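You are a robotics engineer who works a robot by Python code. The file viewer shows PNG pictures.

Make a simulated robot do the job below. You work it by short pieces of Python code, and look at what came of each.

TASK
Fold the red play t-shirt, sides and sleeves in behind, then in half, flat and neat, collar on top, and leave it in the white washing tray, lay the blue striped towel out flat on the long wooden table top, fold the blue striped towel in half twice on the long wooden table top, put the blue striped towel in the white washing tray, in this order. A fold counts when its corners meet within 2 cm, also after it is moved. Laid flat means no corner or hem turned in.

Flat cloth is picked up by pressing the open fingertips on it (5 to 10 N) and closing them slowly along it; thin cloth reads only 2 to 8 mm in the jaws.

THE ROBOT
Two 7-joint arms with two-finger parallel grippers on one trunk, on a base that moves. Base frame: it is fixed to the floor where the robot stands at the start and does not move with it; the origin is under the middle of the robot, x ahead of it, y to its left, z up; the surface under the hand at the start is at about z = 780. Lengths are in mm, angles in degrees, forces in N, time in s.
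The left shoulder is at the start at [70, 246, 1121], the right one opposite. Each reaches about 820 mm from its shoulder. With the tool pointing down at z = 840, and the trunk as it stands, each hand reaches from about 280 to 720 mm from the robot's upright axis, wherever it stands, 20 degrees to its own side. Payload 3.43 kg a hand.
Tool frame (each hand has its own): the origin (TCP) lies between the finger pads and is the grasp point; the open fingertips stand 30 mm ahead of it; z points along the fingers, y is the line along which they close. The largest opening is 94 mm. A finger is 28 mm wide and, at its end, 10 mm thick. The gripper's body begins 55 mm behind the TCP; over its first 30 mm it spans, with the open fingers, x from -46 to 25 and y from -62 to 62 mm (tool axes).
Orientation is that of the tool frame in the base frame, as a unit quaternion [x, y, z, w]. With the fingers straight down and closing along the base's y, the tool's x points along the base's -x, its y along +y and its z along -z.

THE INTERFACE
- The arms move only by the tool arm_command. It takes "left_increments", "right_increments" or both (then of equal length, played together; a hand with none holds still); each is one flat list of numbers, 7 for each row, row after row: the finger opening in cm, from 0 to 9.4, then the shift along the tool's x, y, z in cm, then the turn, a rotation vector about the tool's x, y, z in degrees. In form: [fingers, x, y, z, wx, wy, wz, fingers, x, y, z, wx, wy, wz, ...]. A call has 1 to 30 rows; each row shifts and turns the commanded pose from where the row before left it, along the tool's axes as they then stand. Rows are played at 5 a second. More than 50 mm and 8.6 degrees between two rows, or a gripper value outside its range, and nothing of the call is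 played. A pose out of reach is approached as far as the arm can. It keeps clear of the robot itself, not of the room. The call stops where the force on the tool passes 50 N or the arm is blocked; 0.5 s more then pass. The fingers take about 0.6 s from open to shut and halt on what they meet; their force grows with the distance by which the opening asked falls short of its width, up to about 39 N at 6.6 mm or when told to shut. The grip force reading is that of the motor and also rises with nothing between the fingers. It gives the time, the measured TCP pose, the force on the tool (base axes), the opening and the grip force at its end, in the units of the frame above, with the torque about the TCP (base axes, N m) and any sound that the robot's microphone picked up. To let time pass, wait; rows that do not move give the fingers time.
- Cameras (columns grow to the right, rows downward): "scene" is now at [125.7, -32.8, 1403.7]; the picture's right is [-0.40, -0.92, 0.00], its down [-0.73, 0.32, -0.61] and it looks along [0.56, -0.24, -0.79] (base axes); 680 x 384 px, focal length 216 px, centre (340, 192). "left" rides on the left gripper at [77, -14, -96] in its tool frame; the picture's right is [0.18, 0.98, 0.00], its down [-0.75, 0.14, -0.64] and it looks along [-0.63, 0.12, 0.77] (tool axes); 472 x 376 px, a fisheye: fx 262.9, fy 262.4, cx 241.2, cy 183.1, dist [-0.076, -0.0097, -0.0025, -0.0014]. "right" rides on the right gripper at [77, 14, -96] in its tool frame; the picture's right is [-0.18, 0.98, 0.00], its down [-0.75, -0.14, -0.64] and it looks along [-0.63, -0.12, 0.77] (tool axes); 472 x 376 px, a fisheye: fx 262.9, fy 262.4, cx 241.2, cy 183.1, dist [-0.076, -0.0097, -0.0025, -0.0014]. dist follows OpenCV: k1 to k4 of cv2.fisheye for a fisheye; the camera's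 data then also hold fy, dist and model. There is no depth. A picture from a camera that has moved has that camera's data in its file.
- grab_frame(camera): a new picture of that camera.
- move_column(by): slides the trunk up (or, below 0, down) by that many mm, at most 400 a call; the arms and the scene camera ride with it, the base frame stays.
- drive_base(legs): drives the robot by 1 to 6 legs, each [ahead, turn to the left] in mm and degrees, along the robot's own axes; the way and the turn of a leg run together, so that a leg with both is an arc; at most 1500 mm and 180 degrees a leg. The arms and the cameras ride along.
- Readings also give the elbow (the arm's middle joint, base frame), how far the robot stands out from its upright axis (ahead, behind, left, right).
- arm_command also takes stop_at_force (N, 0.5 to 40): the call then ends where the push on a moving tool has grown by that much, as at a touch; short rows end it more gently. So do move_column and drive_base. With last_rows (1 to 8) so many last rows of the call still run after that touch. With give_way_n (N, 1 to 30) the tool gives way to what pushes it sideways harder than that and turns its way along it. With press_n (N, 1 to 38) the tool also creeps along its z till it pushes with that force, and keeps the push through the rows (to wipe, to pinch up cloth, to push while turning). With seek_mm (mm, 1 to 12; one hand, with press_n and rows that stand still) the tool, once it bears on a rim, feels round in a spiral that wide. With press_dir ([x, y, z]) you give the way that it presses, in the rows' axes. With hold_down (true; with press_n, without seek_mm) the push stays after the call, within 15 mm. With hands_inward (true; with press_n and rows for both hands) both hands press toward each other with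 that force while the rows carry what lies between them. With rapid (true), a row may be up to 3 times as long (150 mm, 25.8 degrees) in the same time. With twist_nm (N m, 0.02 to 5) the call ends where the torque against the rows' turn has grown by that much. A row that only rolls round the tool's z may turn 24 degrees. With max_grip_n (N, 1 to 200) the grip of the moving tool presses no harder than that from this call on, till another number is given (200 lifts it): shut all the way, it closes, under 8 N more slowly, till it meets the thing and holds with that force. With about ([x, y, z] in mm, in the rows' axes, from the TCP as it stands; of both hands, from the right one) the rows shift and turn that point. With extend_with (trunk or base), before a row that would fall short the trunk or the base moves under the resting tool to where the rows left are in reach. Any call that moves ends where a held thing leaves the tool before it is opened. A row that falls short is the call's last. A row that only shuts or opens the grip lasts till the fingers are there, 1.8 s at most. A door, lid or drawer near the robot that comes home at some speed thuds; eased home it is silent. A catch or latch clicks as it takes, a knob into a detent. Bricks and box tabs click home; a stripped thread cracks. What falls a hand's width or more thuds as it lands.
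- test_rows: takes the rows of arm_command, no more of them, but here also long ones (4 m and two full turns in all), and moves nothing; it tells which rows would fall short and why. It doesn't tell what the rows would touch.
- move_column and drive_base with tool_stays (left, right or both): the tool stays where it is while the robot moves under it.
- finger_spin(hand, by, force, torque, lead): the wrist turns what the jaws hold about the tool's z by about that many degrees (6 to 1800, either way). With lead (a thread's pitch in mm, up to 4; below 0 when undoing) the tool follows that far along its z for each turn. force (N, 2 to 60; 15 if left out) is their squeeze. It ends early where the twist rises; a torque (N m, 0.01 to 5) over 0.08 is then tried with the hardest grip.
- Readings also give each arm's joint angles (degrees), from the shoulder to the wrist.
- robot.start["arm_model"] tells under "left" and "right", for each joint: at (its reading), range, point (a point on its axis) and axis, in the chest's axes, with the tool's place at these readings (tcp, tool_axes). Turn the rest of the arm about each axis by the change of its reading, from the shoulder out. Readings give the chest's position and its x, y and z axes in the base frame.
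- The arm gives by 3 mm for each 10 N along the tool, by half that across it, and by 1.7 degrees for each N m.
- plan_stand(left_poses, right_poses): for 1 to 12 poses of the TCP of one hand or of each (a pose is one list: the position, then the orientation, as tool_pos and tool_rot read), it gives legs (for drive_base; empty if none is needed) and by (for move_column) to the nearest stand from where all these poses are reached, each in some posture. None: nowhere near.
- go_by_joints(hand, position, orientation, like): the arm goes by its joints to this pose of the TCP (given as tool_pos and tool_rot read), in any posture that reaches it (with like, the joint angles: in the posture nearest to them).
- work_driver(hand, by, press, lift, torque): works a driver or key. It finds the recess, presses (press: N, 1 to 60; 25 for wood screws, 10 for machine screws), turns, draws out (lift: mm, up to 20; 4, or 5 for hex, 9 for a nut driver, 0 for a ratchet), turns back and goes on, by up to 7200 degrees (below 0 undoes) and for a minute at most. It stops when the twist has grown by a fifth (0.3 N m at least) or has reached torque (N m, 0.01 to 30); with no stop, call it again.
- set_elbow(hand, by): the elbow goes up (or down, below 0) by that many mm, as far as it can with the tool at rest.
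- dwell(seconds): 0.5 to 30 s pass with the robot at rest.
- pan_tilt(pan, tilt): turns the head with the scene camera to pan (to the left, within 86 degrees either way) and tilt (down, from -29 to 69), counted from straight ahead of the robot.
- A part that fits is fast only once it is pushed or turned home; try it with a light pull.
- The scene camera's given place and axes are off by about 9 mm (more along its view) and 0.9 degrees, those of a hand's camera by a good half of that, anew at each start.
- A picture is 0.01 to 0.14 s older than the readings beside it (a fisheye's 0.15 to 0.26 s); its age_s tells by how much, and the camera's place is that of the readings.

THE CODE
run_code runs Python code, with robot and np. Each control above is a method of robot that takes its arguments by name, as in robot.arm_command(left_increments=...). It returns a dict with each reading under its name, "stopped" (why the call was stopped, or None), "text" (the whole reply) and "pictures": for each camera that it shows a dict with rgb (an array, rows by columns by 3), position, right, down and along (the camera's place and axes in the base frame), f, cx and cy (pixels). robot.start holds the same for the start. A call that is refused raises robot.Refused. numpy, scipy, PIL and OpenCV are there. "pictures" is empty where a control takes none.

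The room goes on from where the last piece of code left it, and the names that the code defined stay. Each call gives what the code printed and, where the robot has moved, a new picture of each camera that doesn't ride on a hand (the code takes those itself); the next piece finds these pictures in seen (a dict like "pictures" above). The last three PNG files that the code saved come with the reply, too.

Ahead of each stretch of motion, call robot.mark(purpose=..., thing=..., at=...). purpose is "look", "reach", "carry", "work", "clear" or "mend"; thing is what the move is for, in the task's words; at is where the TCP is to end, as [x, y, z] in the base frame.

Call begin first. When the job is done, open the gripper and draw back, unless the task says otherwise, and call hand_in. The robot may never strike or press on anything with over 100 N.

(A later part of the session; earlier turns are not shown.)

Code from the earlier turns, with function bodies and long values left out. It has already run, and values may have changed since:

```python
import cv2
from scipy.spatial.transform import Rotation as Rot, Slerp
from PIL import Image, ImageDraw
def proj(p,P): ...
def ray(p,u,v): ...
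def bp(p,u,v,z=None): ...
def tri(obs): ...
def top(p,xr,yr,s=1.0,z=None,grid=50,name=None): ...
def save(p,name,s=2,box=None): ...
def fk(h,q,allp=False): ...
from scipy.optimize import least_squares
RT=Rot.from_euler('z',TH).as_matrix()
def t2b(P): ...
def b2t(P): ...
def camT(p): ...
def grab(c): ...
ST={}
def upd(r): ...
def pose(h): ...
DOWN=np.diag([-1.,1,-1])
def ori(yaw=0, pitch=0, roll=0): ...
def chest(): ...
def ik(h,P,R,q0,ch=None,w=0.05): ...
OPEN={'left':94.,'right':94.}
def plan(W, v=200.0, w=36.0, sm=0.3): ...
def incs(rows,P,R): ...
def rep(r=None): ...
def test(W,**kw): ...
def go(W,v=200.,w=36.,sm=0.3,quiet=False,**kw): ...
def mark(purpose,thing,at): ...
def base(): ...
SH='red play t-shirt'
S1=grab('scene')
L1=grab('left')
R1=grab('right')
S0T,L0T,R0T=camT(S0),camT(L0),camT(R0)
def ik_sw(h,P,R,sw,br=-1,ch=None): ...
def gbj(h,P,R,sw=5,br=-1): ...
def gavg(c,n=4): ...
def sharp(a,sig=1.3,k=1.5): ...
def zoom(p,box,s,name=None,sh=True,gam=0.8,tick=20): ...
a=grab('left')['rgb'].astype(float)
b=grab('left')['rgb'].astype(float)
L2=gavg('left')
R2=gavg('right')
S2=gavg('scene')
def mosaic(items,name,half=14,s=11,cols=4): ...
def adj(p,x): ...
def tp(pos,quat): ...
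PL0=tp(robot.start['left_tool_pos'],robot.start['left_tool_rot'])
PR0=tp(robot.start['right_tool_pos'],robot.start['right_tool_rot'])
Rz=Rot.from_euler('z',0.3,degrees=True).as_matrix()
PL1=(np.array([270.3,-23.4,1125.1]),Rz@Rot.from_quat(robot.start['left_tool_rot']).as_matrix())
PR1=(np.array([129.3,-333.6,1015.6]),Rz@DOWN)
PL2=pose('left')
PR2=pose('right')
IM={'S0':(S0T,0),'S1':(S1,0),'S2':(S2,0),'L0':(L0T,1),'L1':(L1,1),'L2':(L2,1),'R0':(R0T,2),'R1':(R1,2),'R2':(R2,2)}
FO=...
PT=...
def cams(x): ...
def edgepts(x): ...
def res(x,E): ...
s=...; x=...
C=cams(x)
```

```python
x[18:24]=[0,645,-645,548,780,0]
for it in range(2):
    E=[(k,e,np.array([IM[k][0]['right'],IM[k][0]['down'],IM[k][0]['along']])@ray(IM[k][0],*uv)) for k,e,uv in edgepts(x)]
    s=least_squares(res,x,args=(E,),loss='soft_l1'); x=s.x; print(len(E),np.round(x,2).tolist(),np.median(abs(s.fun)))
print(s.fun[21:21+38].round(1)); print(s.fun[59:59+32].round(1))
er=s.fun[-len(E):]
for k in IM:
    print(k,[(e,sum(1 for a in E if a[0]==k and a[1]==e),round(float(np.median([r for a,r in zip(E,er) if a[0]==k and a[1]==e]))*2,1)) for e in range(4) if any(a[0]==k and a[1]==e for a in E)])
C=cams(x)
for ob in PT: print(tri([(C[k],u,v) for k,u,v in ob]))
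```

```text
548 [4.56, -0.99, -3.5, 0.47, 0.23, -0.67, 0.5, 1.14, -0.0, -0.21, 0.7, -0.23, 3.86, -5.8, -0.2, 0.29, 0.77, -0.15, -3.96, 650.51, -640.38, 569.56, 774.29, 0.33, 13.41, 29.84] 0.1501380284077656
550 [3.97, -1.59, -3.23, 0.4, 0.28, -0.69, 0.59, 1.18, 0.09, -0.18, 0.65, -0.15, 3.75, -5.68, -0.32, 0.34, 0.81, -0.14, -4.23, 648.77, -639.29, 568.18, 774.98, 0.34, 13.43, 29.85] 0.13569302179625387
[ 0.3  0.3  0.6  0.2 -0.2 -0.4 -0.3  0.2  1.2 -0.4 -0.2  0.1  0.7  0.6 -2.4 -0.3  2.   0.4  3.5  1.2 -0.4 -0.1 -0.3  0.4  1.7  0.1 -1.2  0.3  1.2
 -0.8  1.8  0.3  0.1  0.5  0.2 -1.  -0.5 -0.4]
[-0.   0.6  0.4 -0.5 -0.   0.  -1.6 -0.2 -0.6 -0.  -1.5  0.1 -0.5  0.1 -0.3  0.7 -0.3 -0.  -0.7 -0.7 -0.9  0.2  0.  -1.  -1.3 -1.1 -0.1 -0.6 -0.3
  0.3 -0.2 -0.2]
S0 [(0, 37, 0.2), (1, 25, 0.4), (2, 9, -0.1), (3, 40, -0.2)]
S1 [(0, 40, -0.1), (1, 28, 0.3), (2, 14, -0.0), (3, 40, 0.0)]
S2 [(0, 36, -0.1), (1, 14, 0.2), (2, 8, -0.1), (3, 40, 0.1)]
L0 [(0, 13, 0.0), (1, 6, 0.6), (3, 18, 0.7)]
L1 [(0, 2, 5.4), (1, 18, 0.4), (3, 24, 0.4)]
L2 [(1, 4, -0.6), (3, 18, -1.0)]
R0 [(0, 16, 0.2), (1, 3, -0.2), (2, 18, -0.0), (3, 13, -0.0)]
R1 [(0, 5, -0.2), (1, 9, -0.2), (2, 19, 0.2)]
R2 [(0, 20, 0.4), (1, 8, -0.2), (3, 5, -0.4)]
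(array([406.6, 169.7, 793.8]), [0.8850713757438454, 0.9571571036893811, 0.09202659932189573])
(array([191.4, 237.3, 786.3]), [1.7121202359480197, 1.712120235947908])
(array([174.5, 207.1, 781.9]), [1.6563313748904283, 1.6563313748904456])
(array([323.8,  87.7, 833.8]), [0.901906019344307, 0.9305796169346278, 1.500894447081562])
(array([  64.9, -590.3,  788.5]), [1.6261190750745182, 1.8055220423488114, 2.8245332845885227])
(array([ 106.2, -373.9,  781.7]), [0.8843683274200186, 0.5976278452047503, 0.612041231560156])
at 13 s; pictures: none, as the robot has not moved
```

```python
CAL={'scene':x[0:6].copy(),'left':x[6:12].copy(),'right':x[12:18].copy()}; XB=x.copy()
def grab(c): return adj(camT(robot.grab_frame(camera=c)['pictures'][c]),CAL[c])
def curve3(pa,A,pb,B,n=40):
    B=np.array(B,float); t=np.linspace(0,len(B)-1,n*len(B)); Bs=np.stack([np.interp(t,range(len(B)),B[:,i]) for i in(0,1)],1)
    for a in A:
        o=[tri([(pa,*a),(pb,*b)]) for b in Bs]; i=np.argmin([e[1][0] for e in o]); print(a,Bs[i],o[i][0],round(o[i][1][0],1))
print('short edge'); curve3(C['R2'],[(251,208),(260,202),(263,192),(272,177),(280,166),(290,159)],C['S2'],[(335.5,194),(335,199),(335,205),(338,211),(339.5,215),(338,217)])
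print('long edge'); curve3(C['R2'],[(256,214),(265,224),(277,235),(295,246)],C['S2'],[(335.5,194.5),(320,194.5),(308,195.5),(295,199),(284,202.5)])
print('long edge L'); curve3(C['L2'],[(160,133),(200,133),(240,127),(280,120),(298,116)],C['R2'],[(251,208),(256,214),(265,224),(277,235),(295,246),(310,255)])
print('lip'); curve3(C['R2'],[(252,160),(234,175),(240,195),(246,218),(260,230)],C['S2'],[(338,211),(344,208),(342,200),(336,195.5),(330,192),(320,191.5)])
print(tri([(C['R2'],249,169),(C['S2'],341.5,204.5)]), tri([(C['L2'],298,116),(C['S2'],284,202.5)]),tri([(C['L2'],283,44),(C['S2'],287,225)]))
```

```text
short edge
(251, 208) [335.4 194.7] [322.9  86.9 833.8] 0.0
(260, 202) [335.1 198.4] [310.6  86.7 830.3] 0.0
(263, 192) [335.  202.3] [305.2  86.5 815.8] 0.1
(272, 177) [336.7 208.4] [288.3  78.9 805.8] 0.1
(280, 166) [338.8 213.1] [273.2  70.7 803.2] 0.1
(290, 159) [338. 217.] [259.9  71.4 798.9] 0.9
long edge
(256, 214) [331.4 194.5] [323.1 100.  832.8] 0.0
(265, 224) [297.4 198.3] [371.  240.5 720.5] 0.0
(277, 235) [308.1 195.5] [328.7 181.2 807.5] 0.1
(295, 246) [309.6 195.4] [300.4 166.6 849.7] 0.0
long edge L
(160, 133) [291.9 244.1] [291.8 123.2 877.7] 0.0
(200, 133) [293.  244.8] [300.2 157.3 853.7] 0.0
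(240, 127) [310. 255.] [287.8 193.9 853.7] 0.8
(280, 120) [310. 255.] [292.5 238.4 822. ] 6.0
(298, 116) [310. 255.] [294.2 262.8 804.5] 9.6
lip
(252, 160) [341.1 209.4] [306.8  65.7 772.2] 0.0
(234, 175) [342.2 200.6] [333.5  64.9 787.4] 0.0
(240, 195) [337.2 196.4] [335.   82.4 808. ] 0.1
(246, 218) [326.5 191.8] [348.1 120.7 811. ] 0.0
(260, 230) [321.3 191.6] [335.7 136.  826.9] 0.0
(array([312.5,  64.7, 791.8]), [1.7233840152792053, 1.7233840152791322]) (array([265.2, 242.7, 850.2]), [2.673761712665584, 2.673761712665624]) (array([202.4, 218.9, 825.6]), [0.7345501700388392, 0.7345501700388037])
at 13 s; pictures: none, as the robot has not moved
```

```python
def oriz(z,y):
    z=np.array(z,float);z/=np.linalg.norm(z); y=np.array(y,float); y-=z*(y@z); y/=np.linalg.norm(y); return np.array([np.cross(y,z),y,z]).T
Rg=oriz([-0.42,0,-0.9],[-1,0,0]); tip=np.array([310,103,815.]); Pg=tip-30*Rg[:,2]
W={'right':[([335,60,925],Rg,40),(Pg-45*Rg[:,2],Rg,26)],'left':[([230,290,990],ori(-30,15),94),([215,330,990],ori(-50,25),70)]}
test(W)
mark('reach',SH,Pg)
go(W,v=[200,120])
R3=gavg('right',3)
def zo(p,box,s,name,pts=(),**kw):
    im=zoom(p,box,s,**kw); d=ImageDraw.Draw(im)
    for i,P in enumerate(pts):
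        u,v=proj(p,P); X,Y=(u+.5-box[0])*s,(v+.5-box[1])*s; d.ellipse([X-3,Y-3,X+3,Y+3],outline='lime'); d.text((X+4,Y),str(i),fill='lime')
    im.save(name)
zo(R3,(100,20,380,280),3.5,'a.png',[[323,87,834],tip+Rg@[12,13,0],tip+Rg@[12,-13,0],tip+Rg@[-12,13,0],tip+Rg@[-12,-13,0]])
```

```text
right hand would fall short: row 7, 8, 9 (row 7: the arm is stretched; short by 6.0 mm and 0.0 degrees; no clear posture reaches the last pose from here; it does with the base 100.0 mm ahead and 0.0 to the left; it does with the tool turned by [-9.0, -29.0, 0.0] degrees about the base axes; with extend_with the robot looks for a place from which the rows are in reach)
left [225.4 303.8 989.9] z [0.25, -0.19, -0.95] y [0.6, 0.8, -0.01] open 86.1 grip 0.2 F [0.1 0.  0.7] q [100, 80, 88, 127, -59, -93, 38] el [ -71.6  562.1 1134. ]
right [335.5  71.1 914.6] z [-0.42, 0.0, -0.91] y [-0.91, -0.0, 0.42] open 35.1 grip 0.1 F [-0.4  0.9  0. ] q [87, -20, 90, 12, -26, -138, -4] el [ 116.5  -83.2 1105. ]
at 16 s; pictures: scene, a.png
```

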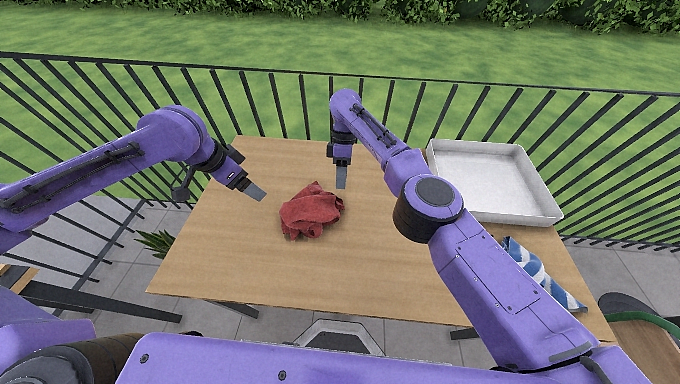

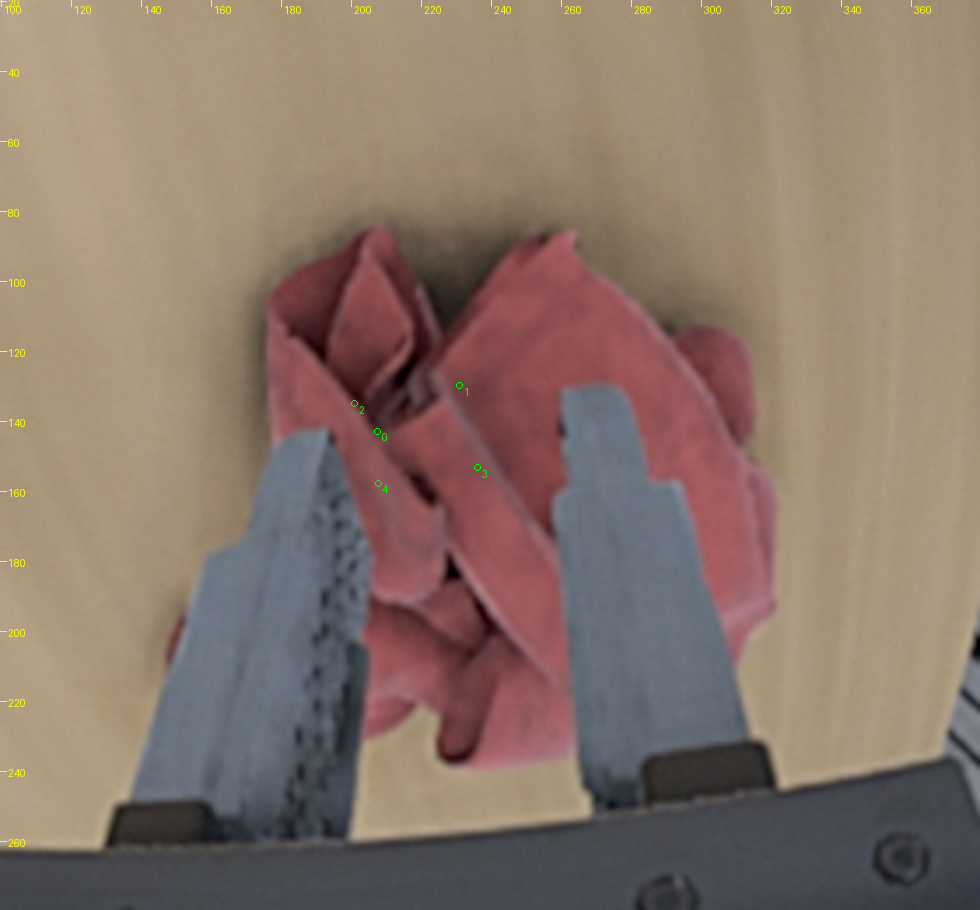

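```python
print(ST['text'][-600:])
for h in OPEN: OPEN[h]=ST[h+'_opening']
print(tri([(R3,209,142),(C['R2'],251,208),(C['S2'],335.5,194.5),(C['L1'],301.5,100)]))
print(tri([(R3,228,134),(C['R2'],261,202),(C['S2'],335,198.5)]))
curve3(R3,[(224,126),(232,113),(248,90),(263,86)],C['S2'],[(335.5,194),(335,199),(335,205),(338,211),(339.5,215),(338,217)])
curve3(R3,[(218,156),(228,177),(245,198),(258,215)],C['S2'],[(335.5,194.5),(320,194.5),(308,195.5),(295,199),(284,202.5)])
curve3(R3,[(182,115),(200,133),(212,152),(225,165)],C['S2'],[(338,211),(344,208),(342,200),(336,195.5),(330,192),(320,191.5)])
def ok(W,**kw):
    pl=plan(W,**kw); a={}
    for h in pl:
        rows=pl[h]; k=int(np.ceil(len(rows)/30)); rows=rows[::-1][::k][::-1]
        a[h+'_increments']=incs(rows,*pose(h))
    r=robot.test_rows(**a); t=r['text'] if isinstance(r,dict) else r
    if 'short' in t: print('TEST:',t); return False
    return True
_go=go
def go(W,v=200.,w=36.,sm=0.3,check=True,**kw):
    if check and not ok(W,v=v,w=w,sm=sm): raise RuntimeError('not reachable')
    r=_go(W,v,w,sm,**kw)
    return r
Rg=oriz([-0.2,0,-1],[-1,0,0]); tip=np.array([312,102,812.]); Pg=tip-30*Rg[:,2]
W={'right':[(Pg-40*Rg[:,2],Rg,28),(Pg,Rg,28)]}
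test(W)
```

```text
2.0, -25.9, -137.7, -3.6]
right_elbow: [422.0, -222.0, 1105.0]
right hand out of reach, approached as far as the arm can: row 7 (row 7: the arm is stretched; short by 6.0 mm and 0.0 degrees)
left joints allow a turn about the tool's z of: [210.0, -130.0]
right joints allow a turn about the tool's z of: [180.0, -170.0]
trunk travel left (down, up): [-701.0, 139.0]
robot x, y, heading: [144.5, -8.7, -17.4]
stands out: [680.0, 270.0, 590.0, 320.0]
chest position: [141.6, -9.1, 1120.5]
chest axes: [[0.954, -0.2998, -0.0003], [0.2998, 0.954, 0.0], [0.0002, -0.0001, 1.0]]
head pan, tilt: [5.0, 54.0]
(array([322.8,  86.9, 835.3]), [1.0927651919745618, 0.9749775376158691, 0.22138638072453257, 2.041289998899038])
(array([307.1,  85.5, 834.6]), [1.4192922510370807, 1.8779363867342362, 1.0436062781246211])
(224, 126) [335.  202.4] [302.7  86.2 818.8] 0.1
(232, 113) [336.  207.1] [290.6  81.4 810.1] 0.1
(248, 90) [338.2 216.7] [265.   71.5 793.5] 0.0
(263, 86) [339.5 215. ] [259.3  65.7 813.7] 1.4
(218, 156) [331.8 194.5] [318.8  98.5 839.1] 0.1
(228, 177) [324.9 194.5] [315.6 120.4 840.3] 0.2
(245, 198) [317.  194.7] [307.4 144.1 846.7] 0.0
(258, 215) [309.1 195.4] [299.8 168.  850. ] 0.1
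(182, 115) [340.4 198.8] [331.1  70.8 800.8] 0.0
(200, 133) [336.9 196.2] [324.6  82.1 823.7] 0.1
(212, 152) [333.3 193.9] [322.3  93.8 838. ] 0.0
(225, 165) [330.9 192.5] [318.1 100.9 850.6] 0.1
every row is in reach
at 16 s; pictures: scene
```

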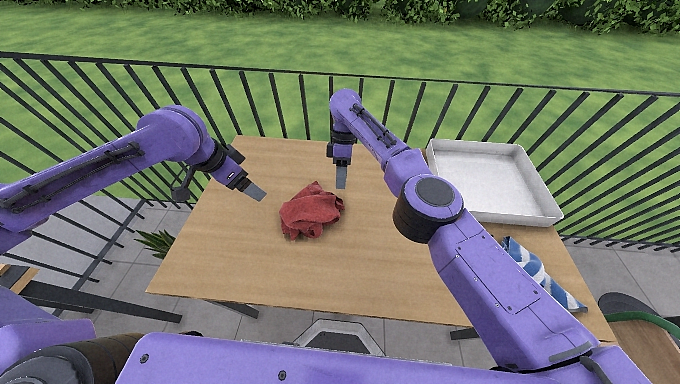

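```python
Rg=oriz([-0.2,0,-1],[-1,0,0]); tip=np.array([306,101,815.]); Pg=tip-30*Rg[:,2]
mark('reach',SH,Pg)
go({'right':[(Pg-40*Rg[:,2],Rg,28),(Pg,Rg,28)]},v=[120,70])
R4=gavg('right',2); zo(R4,(120,20,360,260),3.5,'a.png')
```

```text
left [225.3 304.  989.8] z [0.25, -0.19, -0.95] y [0.6, 0.8, -0.01] open 86.1 grip 0.1 F [0.1 0.9 0.8] q [100, 80, 89, 127, -59, -93, 38] el [ -71.6  562.1 1133. ]
right [312.1 100.8 844.7] z [-0.19, -0.0, -0.98] y [-0.98, 0.0, 0.19] open 28.2 grip 0.0 F [0.4 0.  0.7] q [83, -5, 84, 50, -49, -107, -1] el [ 138.4 -155.  1082. ]
at 17 s; pictures: scene, a.png
```

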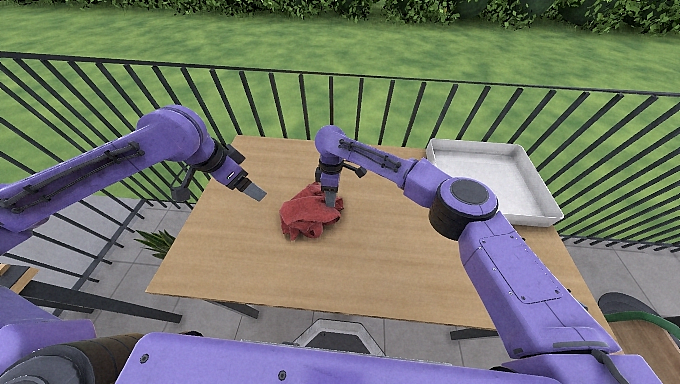

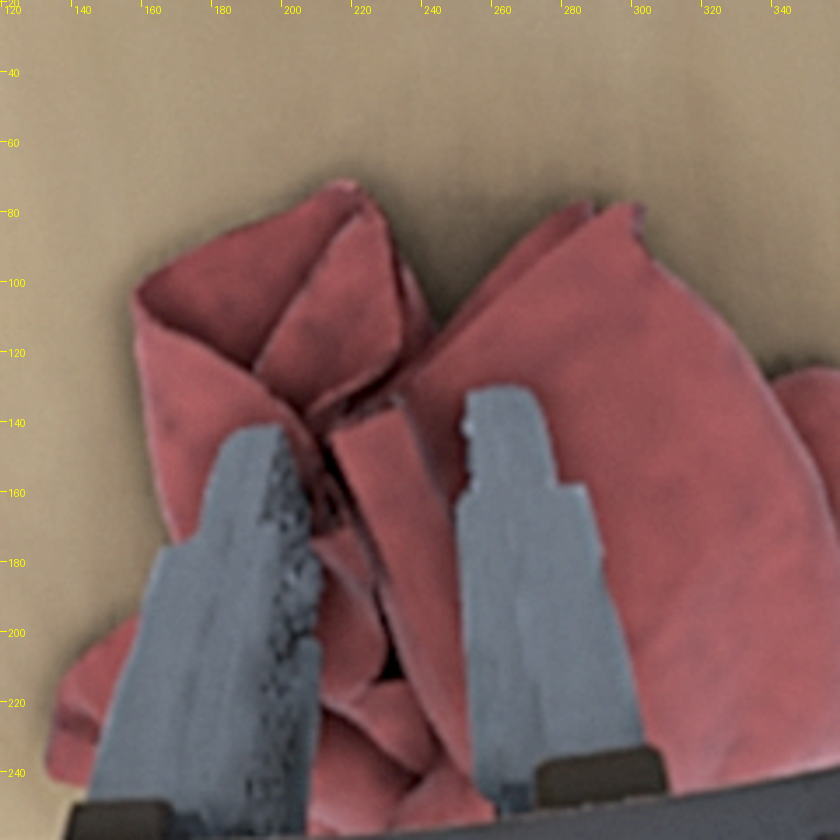

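```python
print(tri([(R4,214,143),(R3,209,142),(C['R2'],251,208),(C['S2'],335.5,194.5)]))
print(tri([(R4,214,143),(R3,209,142)]),tri([(R4,214,143),(C['S2'],335.5,194.5)]))
print(tri([(R4,233,135),(C['S2'],335,198.5)]))
print(tri([(R4,300,78),(R3,263,86),(C['S2'],339.5,215)]))
print(tri([(R4,218,71),(R3,207,84),(C['S2'],344,208)]))
print(tri([(R4,157,104),(R3,176,106),(C['S2'],342,200)]))
S4=gavg('scene');L4=gavg('left')
P,R=pose('right')
zo(S4,(290,170,360,235),12,'a.png',[[323,87,834],P+R@[12,14,30],P+R@[-12,14,30]]);zo(L4,(130,50,380,260),4,'b.png',[[323,87,834]])
zo(R4,(170,100,290,220),7,'c.png',[[323,87,834],[307,86,834],P+R@[13.4,14,30],P+R@[-13.4,14,30],P+R@[13.4,-14,30],P+R@[-13.4,-14,30]])
```

```text
(array([319.3,  83.6, 836.6]), [8.287433304563525, 3.380786766893385, 2.165626568624872, 3.497019790823482])
(array([313.6, 105.6, 793. ]), [3.5852260838778336, 3.585226083877927]) (array([315.7,  81.9, 838.8]), [5.619502092282123, 5.6195020922821195])
(array([305.5,  83. , 832.3]), [4.58033784785741, 4.58033784785745])
(array([259.6,  65.1, 813.1]), [1.4541912050646806, 0.9933949283152316, 2.082561607211495])
(array([301. ,  55.4, 791.8]), [0.6985111627274682, 1.0552180286801736, 0.48596469176742674])
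(array([335.6,  65.1, 791.2]), [4.585489961576371, 3.053972669630848, 1.892890026986072])
at 17 s; pictures: a.png, b.png, c.png
```

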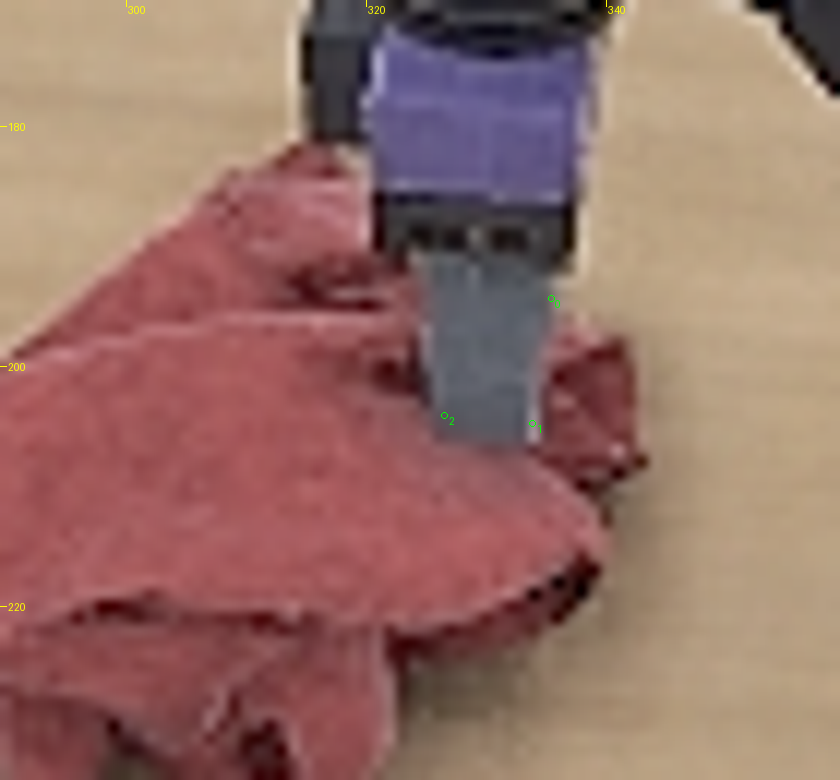

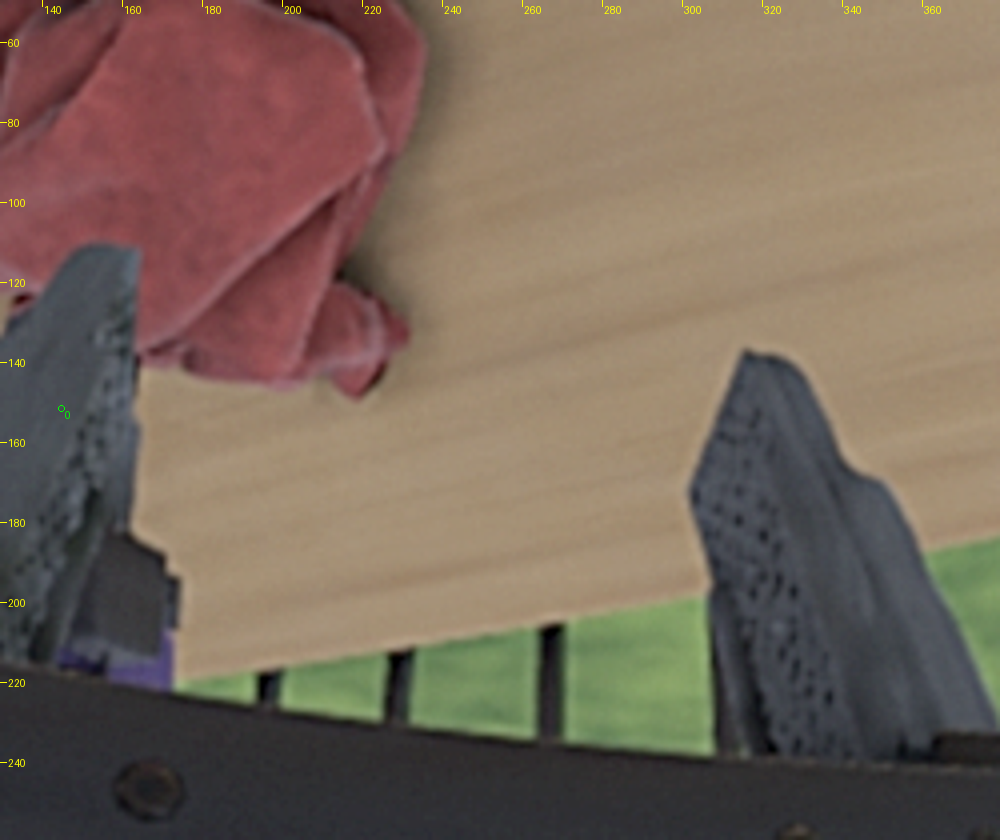

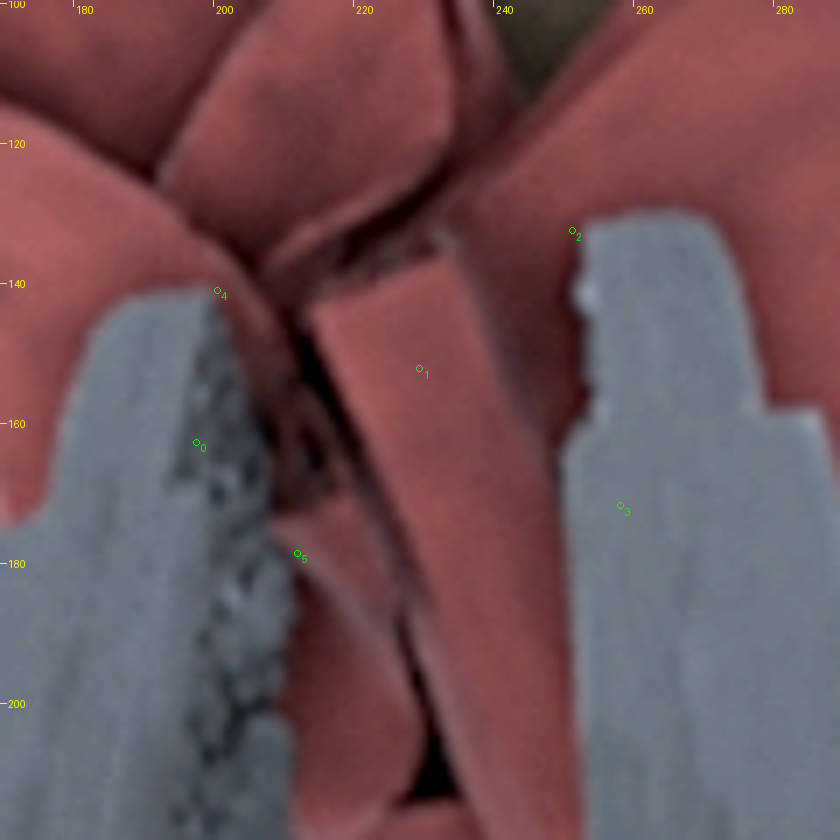

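```python
P,R=pose('right')
mark('reach',SH,P+6*R[:,2])
go({'right':[(P+6*R[:,2],R,24,0.4),(None,None,0,0.9),(None,None,0,0.3)]})
mark('carry',SH,[295,95,960])
go({'right':[([295,95,960],ori(88,5),0)]},v=150)
R5=gavg('right',2); zo(R5,(60,0,420,280),2.8,'a.png')
```

```text
left [225.3 304.  989.8] z [0.25, -0.19, -0.95] y [0.6, 0.8, -0.01] open 86.1 grip 0.0 F [-0.2  0.4  0.7] q [100, 80, 89, 127, -59, -93, 38] el [ -71.6  562.1 1133. ]
right [311.1 101.1 838.6] z [-0.2, -0.0, -0.98] y [-0.98, 0.0, 0.2] open 5.1 grip 25.0 F [-0.1 -0.   1.1] q [82, -5, 84, 50, -49, -106, -2] el [ 138.1 -154.  1079. ]
left [225.5 303.9 989.8] z [0.25, -0.19, -0.95] y [0.6, 0.8, -0.01] open 86.1 grip 0.0 F [-0.2  0.7  0.6] q [100, 80, 89, 127, -59, -93, 38] el [ -71.6  562.1 1133. ]
right [294.4  94.6 959.7] z [0.01, 0.09, -1.0] y [-1.0, 0.04, -0.0] open 5.1 grip 24.8 F [0.6 0.2 0.1] q [95, 8, 89, 77, -51, -104, 13] el [ 145.7 -224.  1143. ]
at 23 s; pictures: scene, a.png
```

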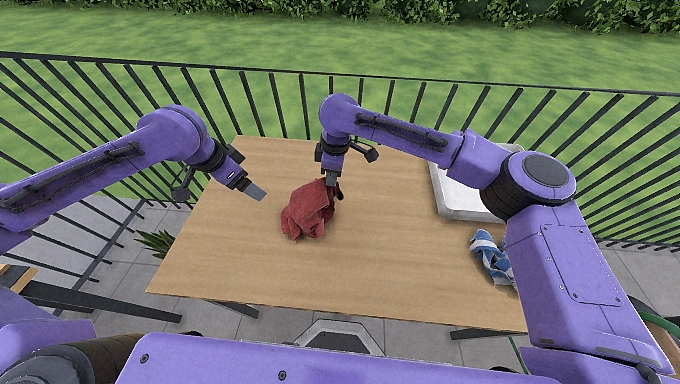

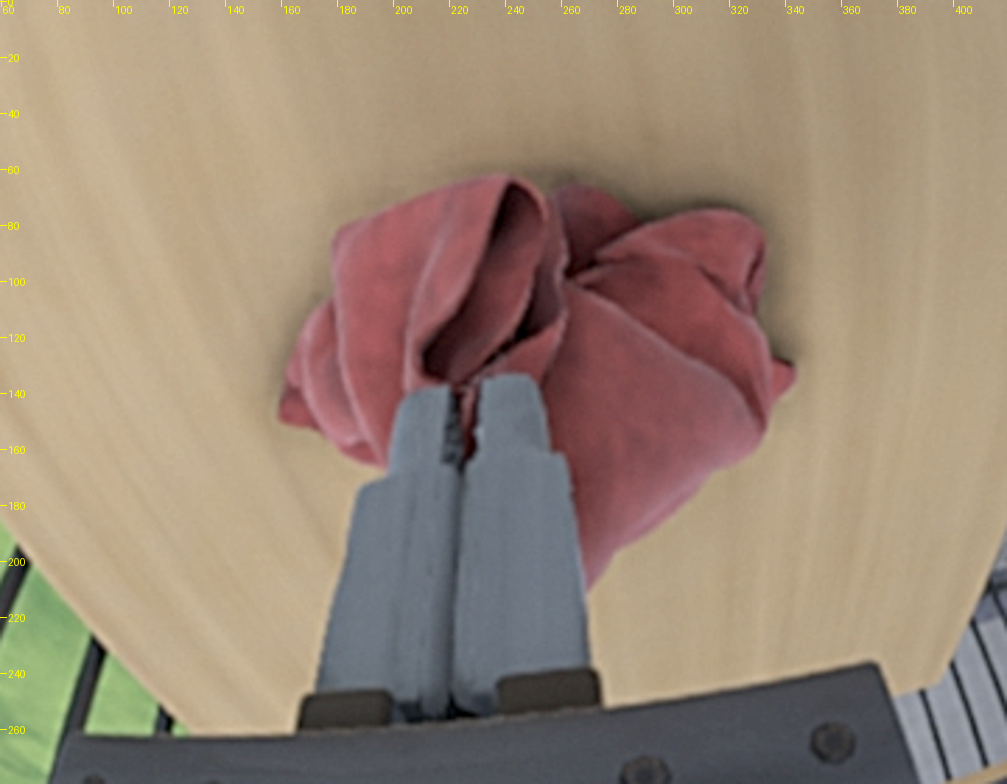

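```python
W={'right':[([265,70,1130],ori(75,35),0),([235,30,1270],ori(60,65),0)],'left':[([225,290,1060],ori(-60,32),90),([220,260,1120],ori(-80,40),94)]}
mark('carry',SH,[235,30,1270])
go(W,v=220)
upd(robot.dwell(seconds=1))
S5=gavg('scene',3);L5=gavg('left',3);R5=gavg('right',3)
zoom(S5,(230,20,450,290),4,'a.png');zoom(L5,(60,0,420,280),3,'b.png');zoom(R5,(60,0,420,280),3,'c.png')
```

```text
left [ 219.7  259.8 1120. ] z [0.11, -0.63, -0.77] y [0.98, 0.18, -0.0] open 92.1 grip 0.0 F [-0.   0.4  0.9] q [106, 78, 98, 115, -24, -93, -11] el [ -61.8  557.9 1149. ]
right [ 235.    29.9 1270.2] z [0.45, 0.78, -0.42] y [-0.87, 0.5, 0.0] open 5.1 grip 25.0 F [ 1.9 -0.2 -0.6] q [103, 46, 117, 116, -66, -66, 38] el [  68.5 -399.8 1184. ]
at 28 s; pictures: scene, a.png, b.png, c.png
```

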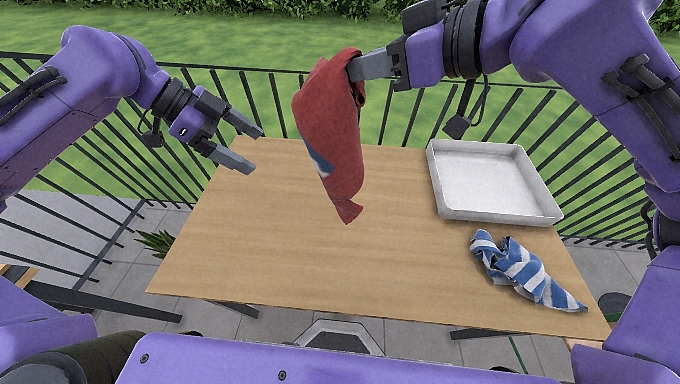

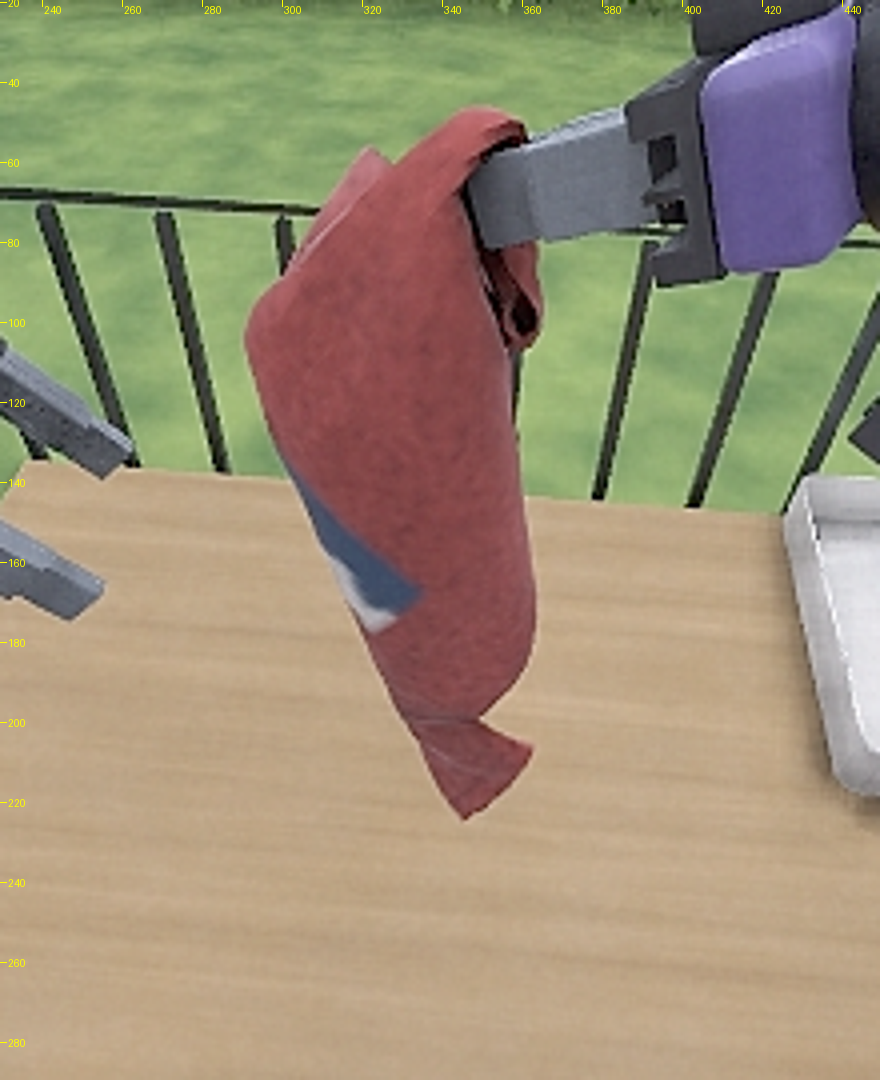

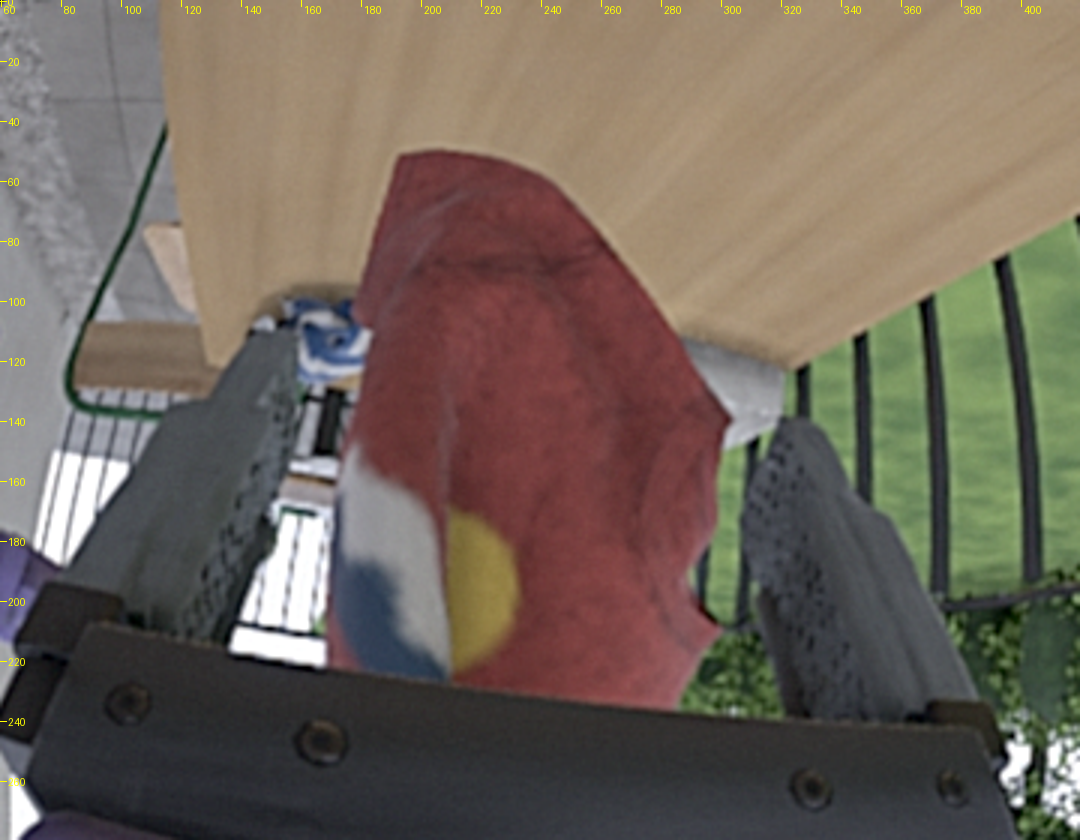

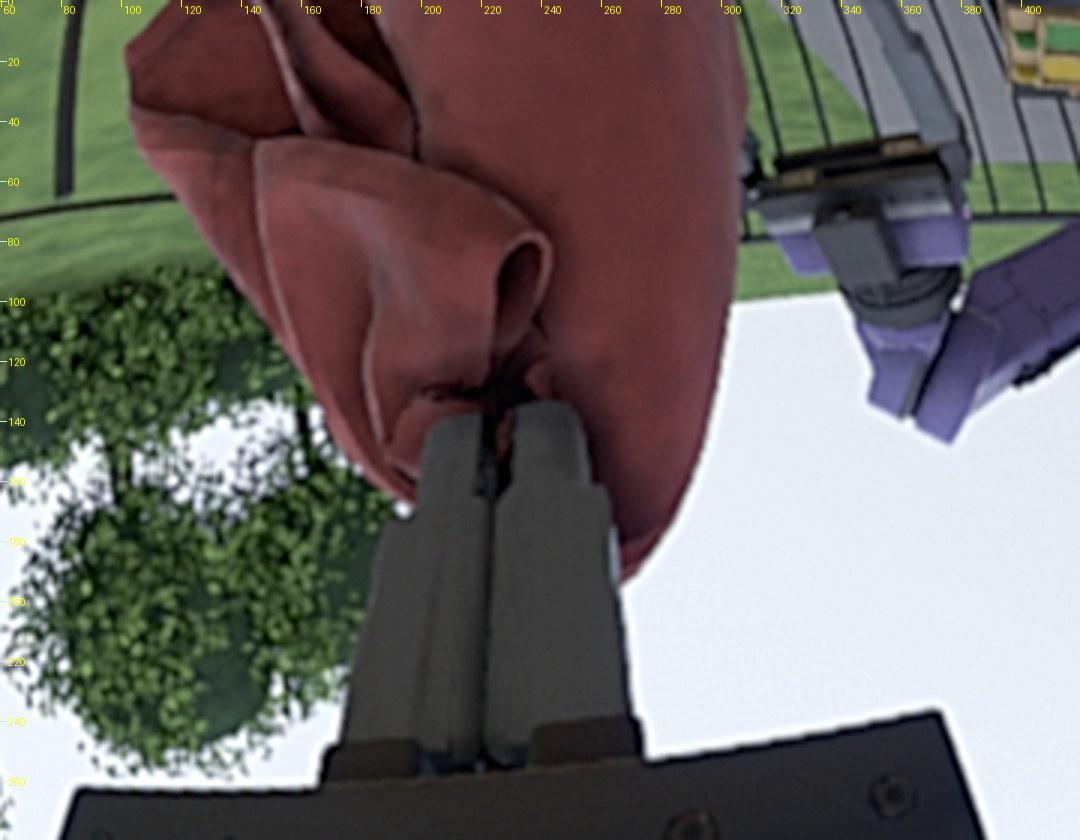

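```python
print('tip',tri([(S5,345.5,224),(L5,192,51)]))
def epi(pa,a,pb,ds=np.arange(80,500,20)):
    return [np.array(pa['position'])+d*ray(pa,*a) for d in ds]
def zo2(p,box,s,name,lines=(),**kw):
    im=zoom(p,box,s,**kw); d=ImageDraw.Draw(im)
    for i,L in enumerate(lines):
        uv=(proj(p,np.array(L))+.5-box[:2])*s; d.line([tuple(x) for x in uv],fill=(0,255,0),width=1); d.text(tuple(uv[len(uv)//2]),str(i),fill='cyan')
    im.save(name)
pl=[(192,51),(243,58),(255,86),(302,139),(299,209),(181,106),(178,150)]
zo2(S5,(270,40,390,240),5.5,'a.png',[epi(L5,a,S5) for a in pl])
zo2(R5,(60,0,330,200),4,'c.png',[epi(L5,a,R5) for a in pl])
zoom(L5,(160,35,320,245),5.5,'b.png',gam=0.7)
print(L5['position'],S5['position'],R5['position'])
```

```text
tip (array([185.5,  45.1, 892.7]), [1.8227072314398163, 1.8227072314397472])
[ 184.4  375.3 1146.4] [ -85.3   38.  1405.1] [ 159.5  -63.4 1237.7]
at 28 s; pictures: a.png, c.png, b.png
```

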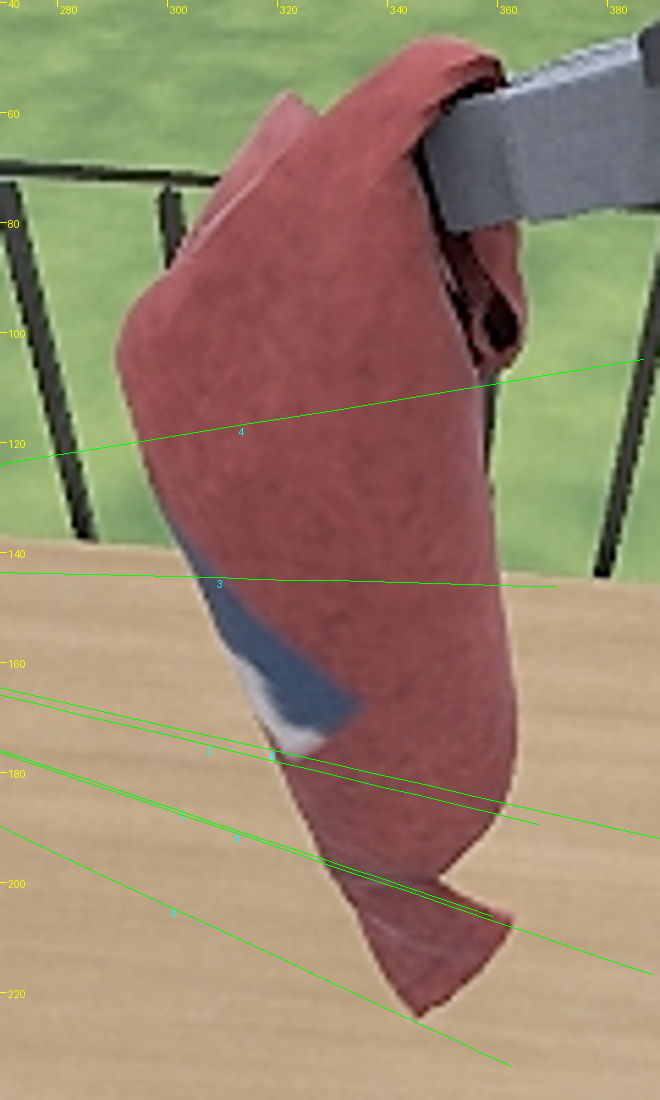

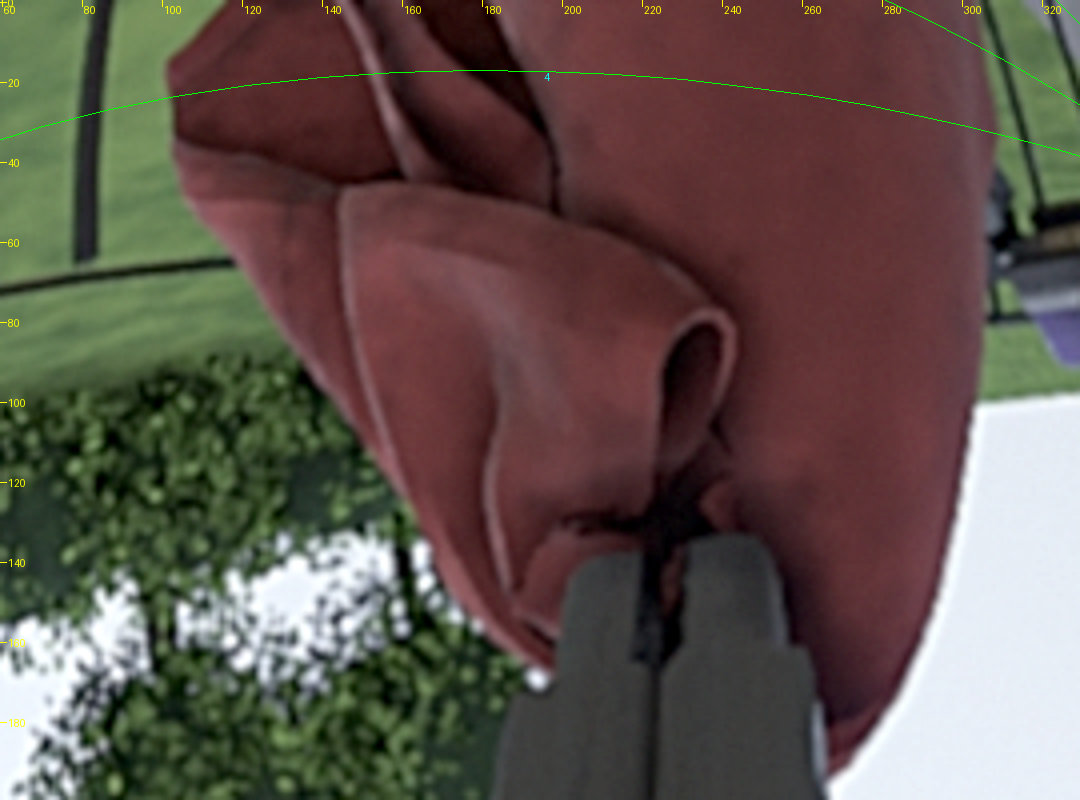

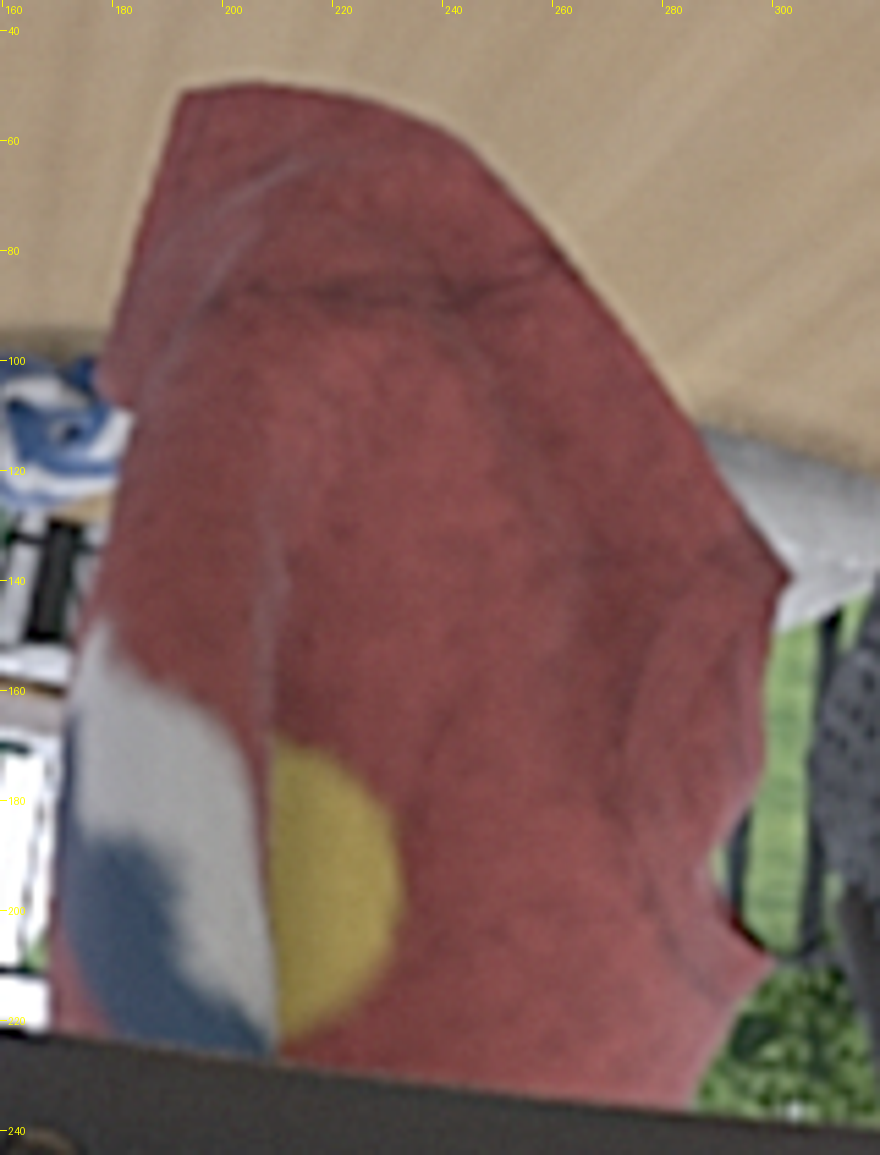

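```python
print(tri([(L5,299,209),(R5,101,20)]),tri([(L5,178,104),(S5,362.5,206)]))
W={'right':[([190,10,1300],ori(120,60),0)],'left':[([240,230,1020],ori(-115,75),70)]}
mark('reach',SH,[180,90,1000])
go(W,v=180)
upd(robot.dwell(seconds=1))
S6=gavg('scene',3);L6=gavg('left',3);R6=gavg('right',3)
zoom(S6,(230,20,450,290),4,'a.png');zoom(L6,(60,0,420,280),3,'b.png');zoom(R6,(60,0,420,280),3,'c.png')
```

```text
(array([ 379.3,   48.4, 1103.3]), [2.440698603708293, 2.440698603708402]) (array([189.3,   8.8, 975.5]), [5.037497204373408, 5.0374972043734525])
left [ 240.   230.2 1020.5] z [-0.41, -0.88, -0.26] y [0.91, -0.42, 0.0] open 71.1 grip 0.1 F [-1.1 -0.8  1.6] q [80, 63, 95, 91, 13, -104, -61] el [   8.3  525.7 1096. ]
right [ 189.8   10.5 1299.7] z [-0.43, 0.75, -0.5] y [-0.87, -0.5, -0.01] open 5.1 grip 24.2 F [0.9 2.1 0.4] q [99, 30, 125, 84, 0, -109, -8] el [ 113.  -335.2 1180. ]
at 33 s; pictures: scene, a.png, b.png, c.png
```

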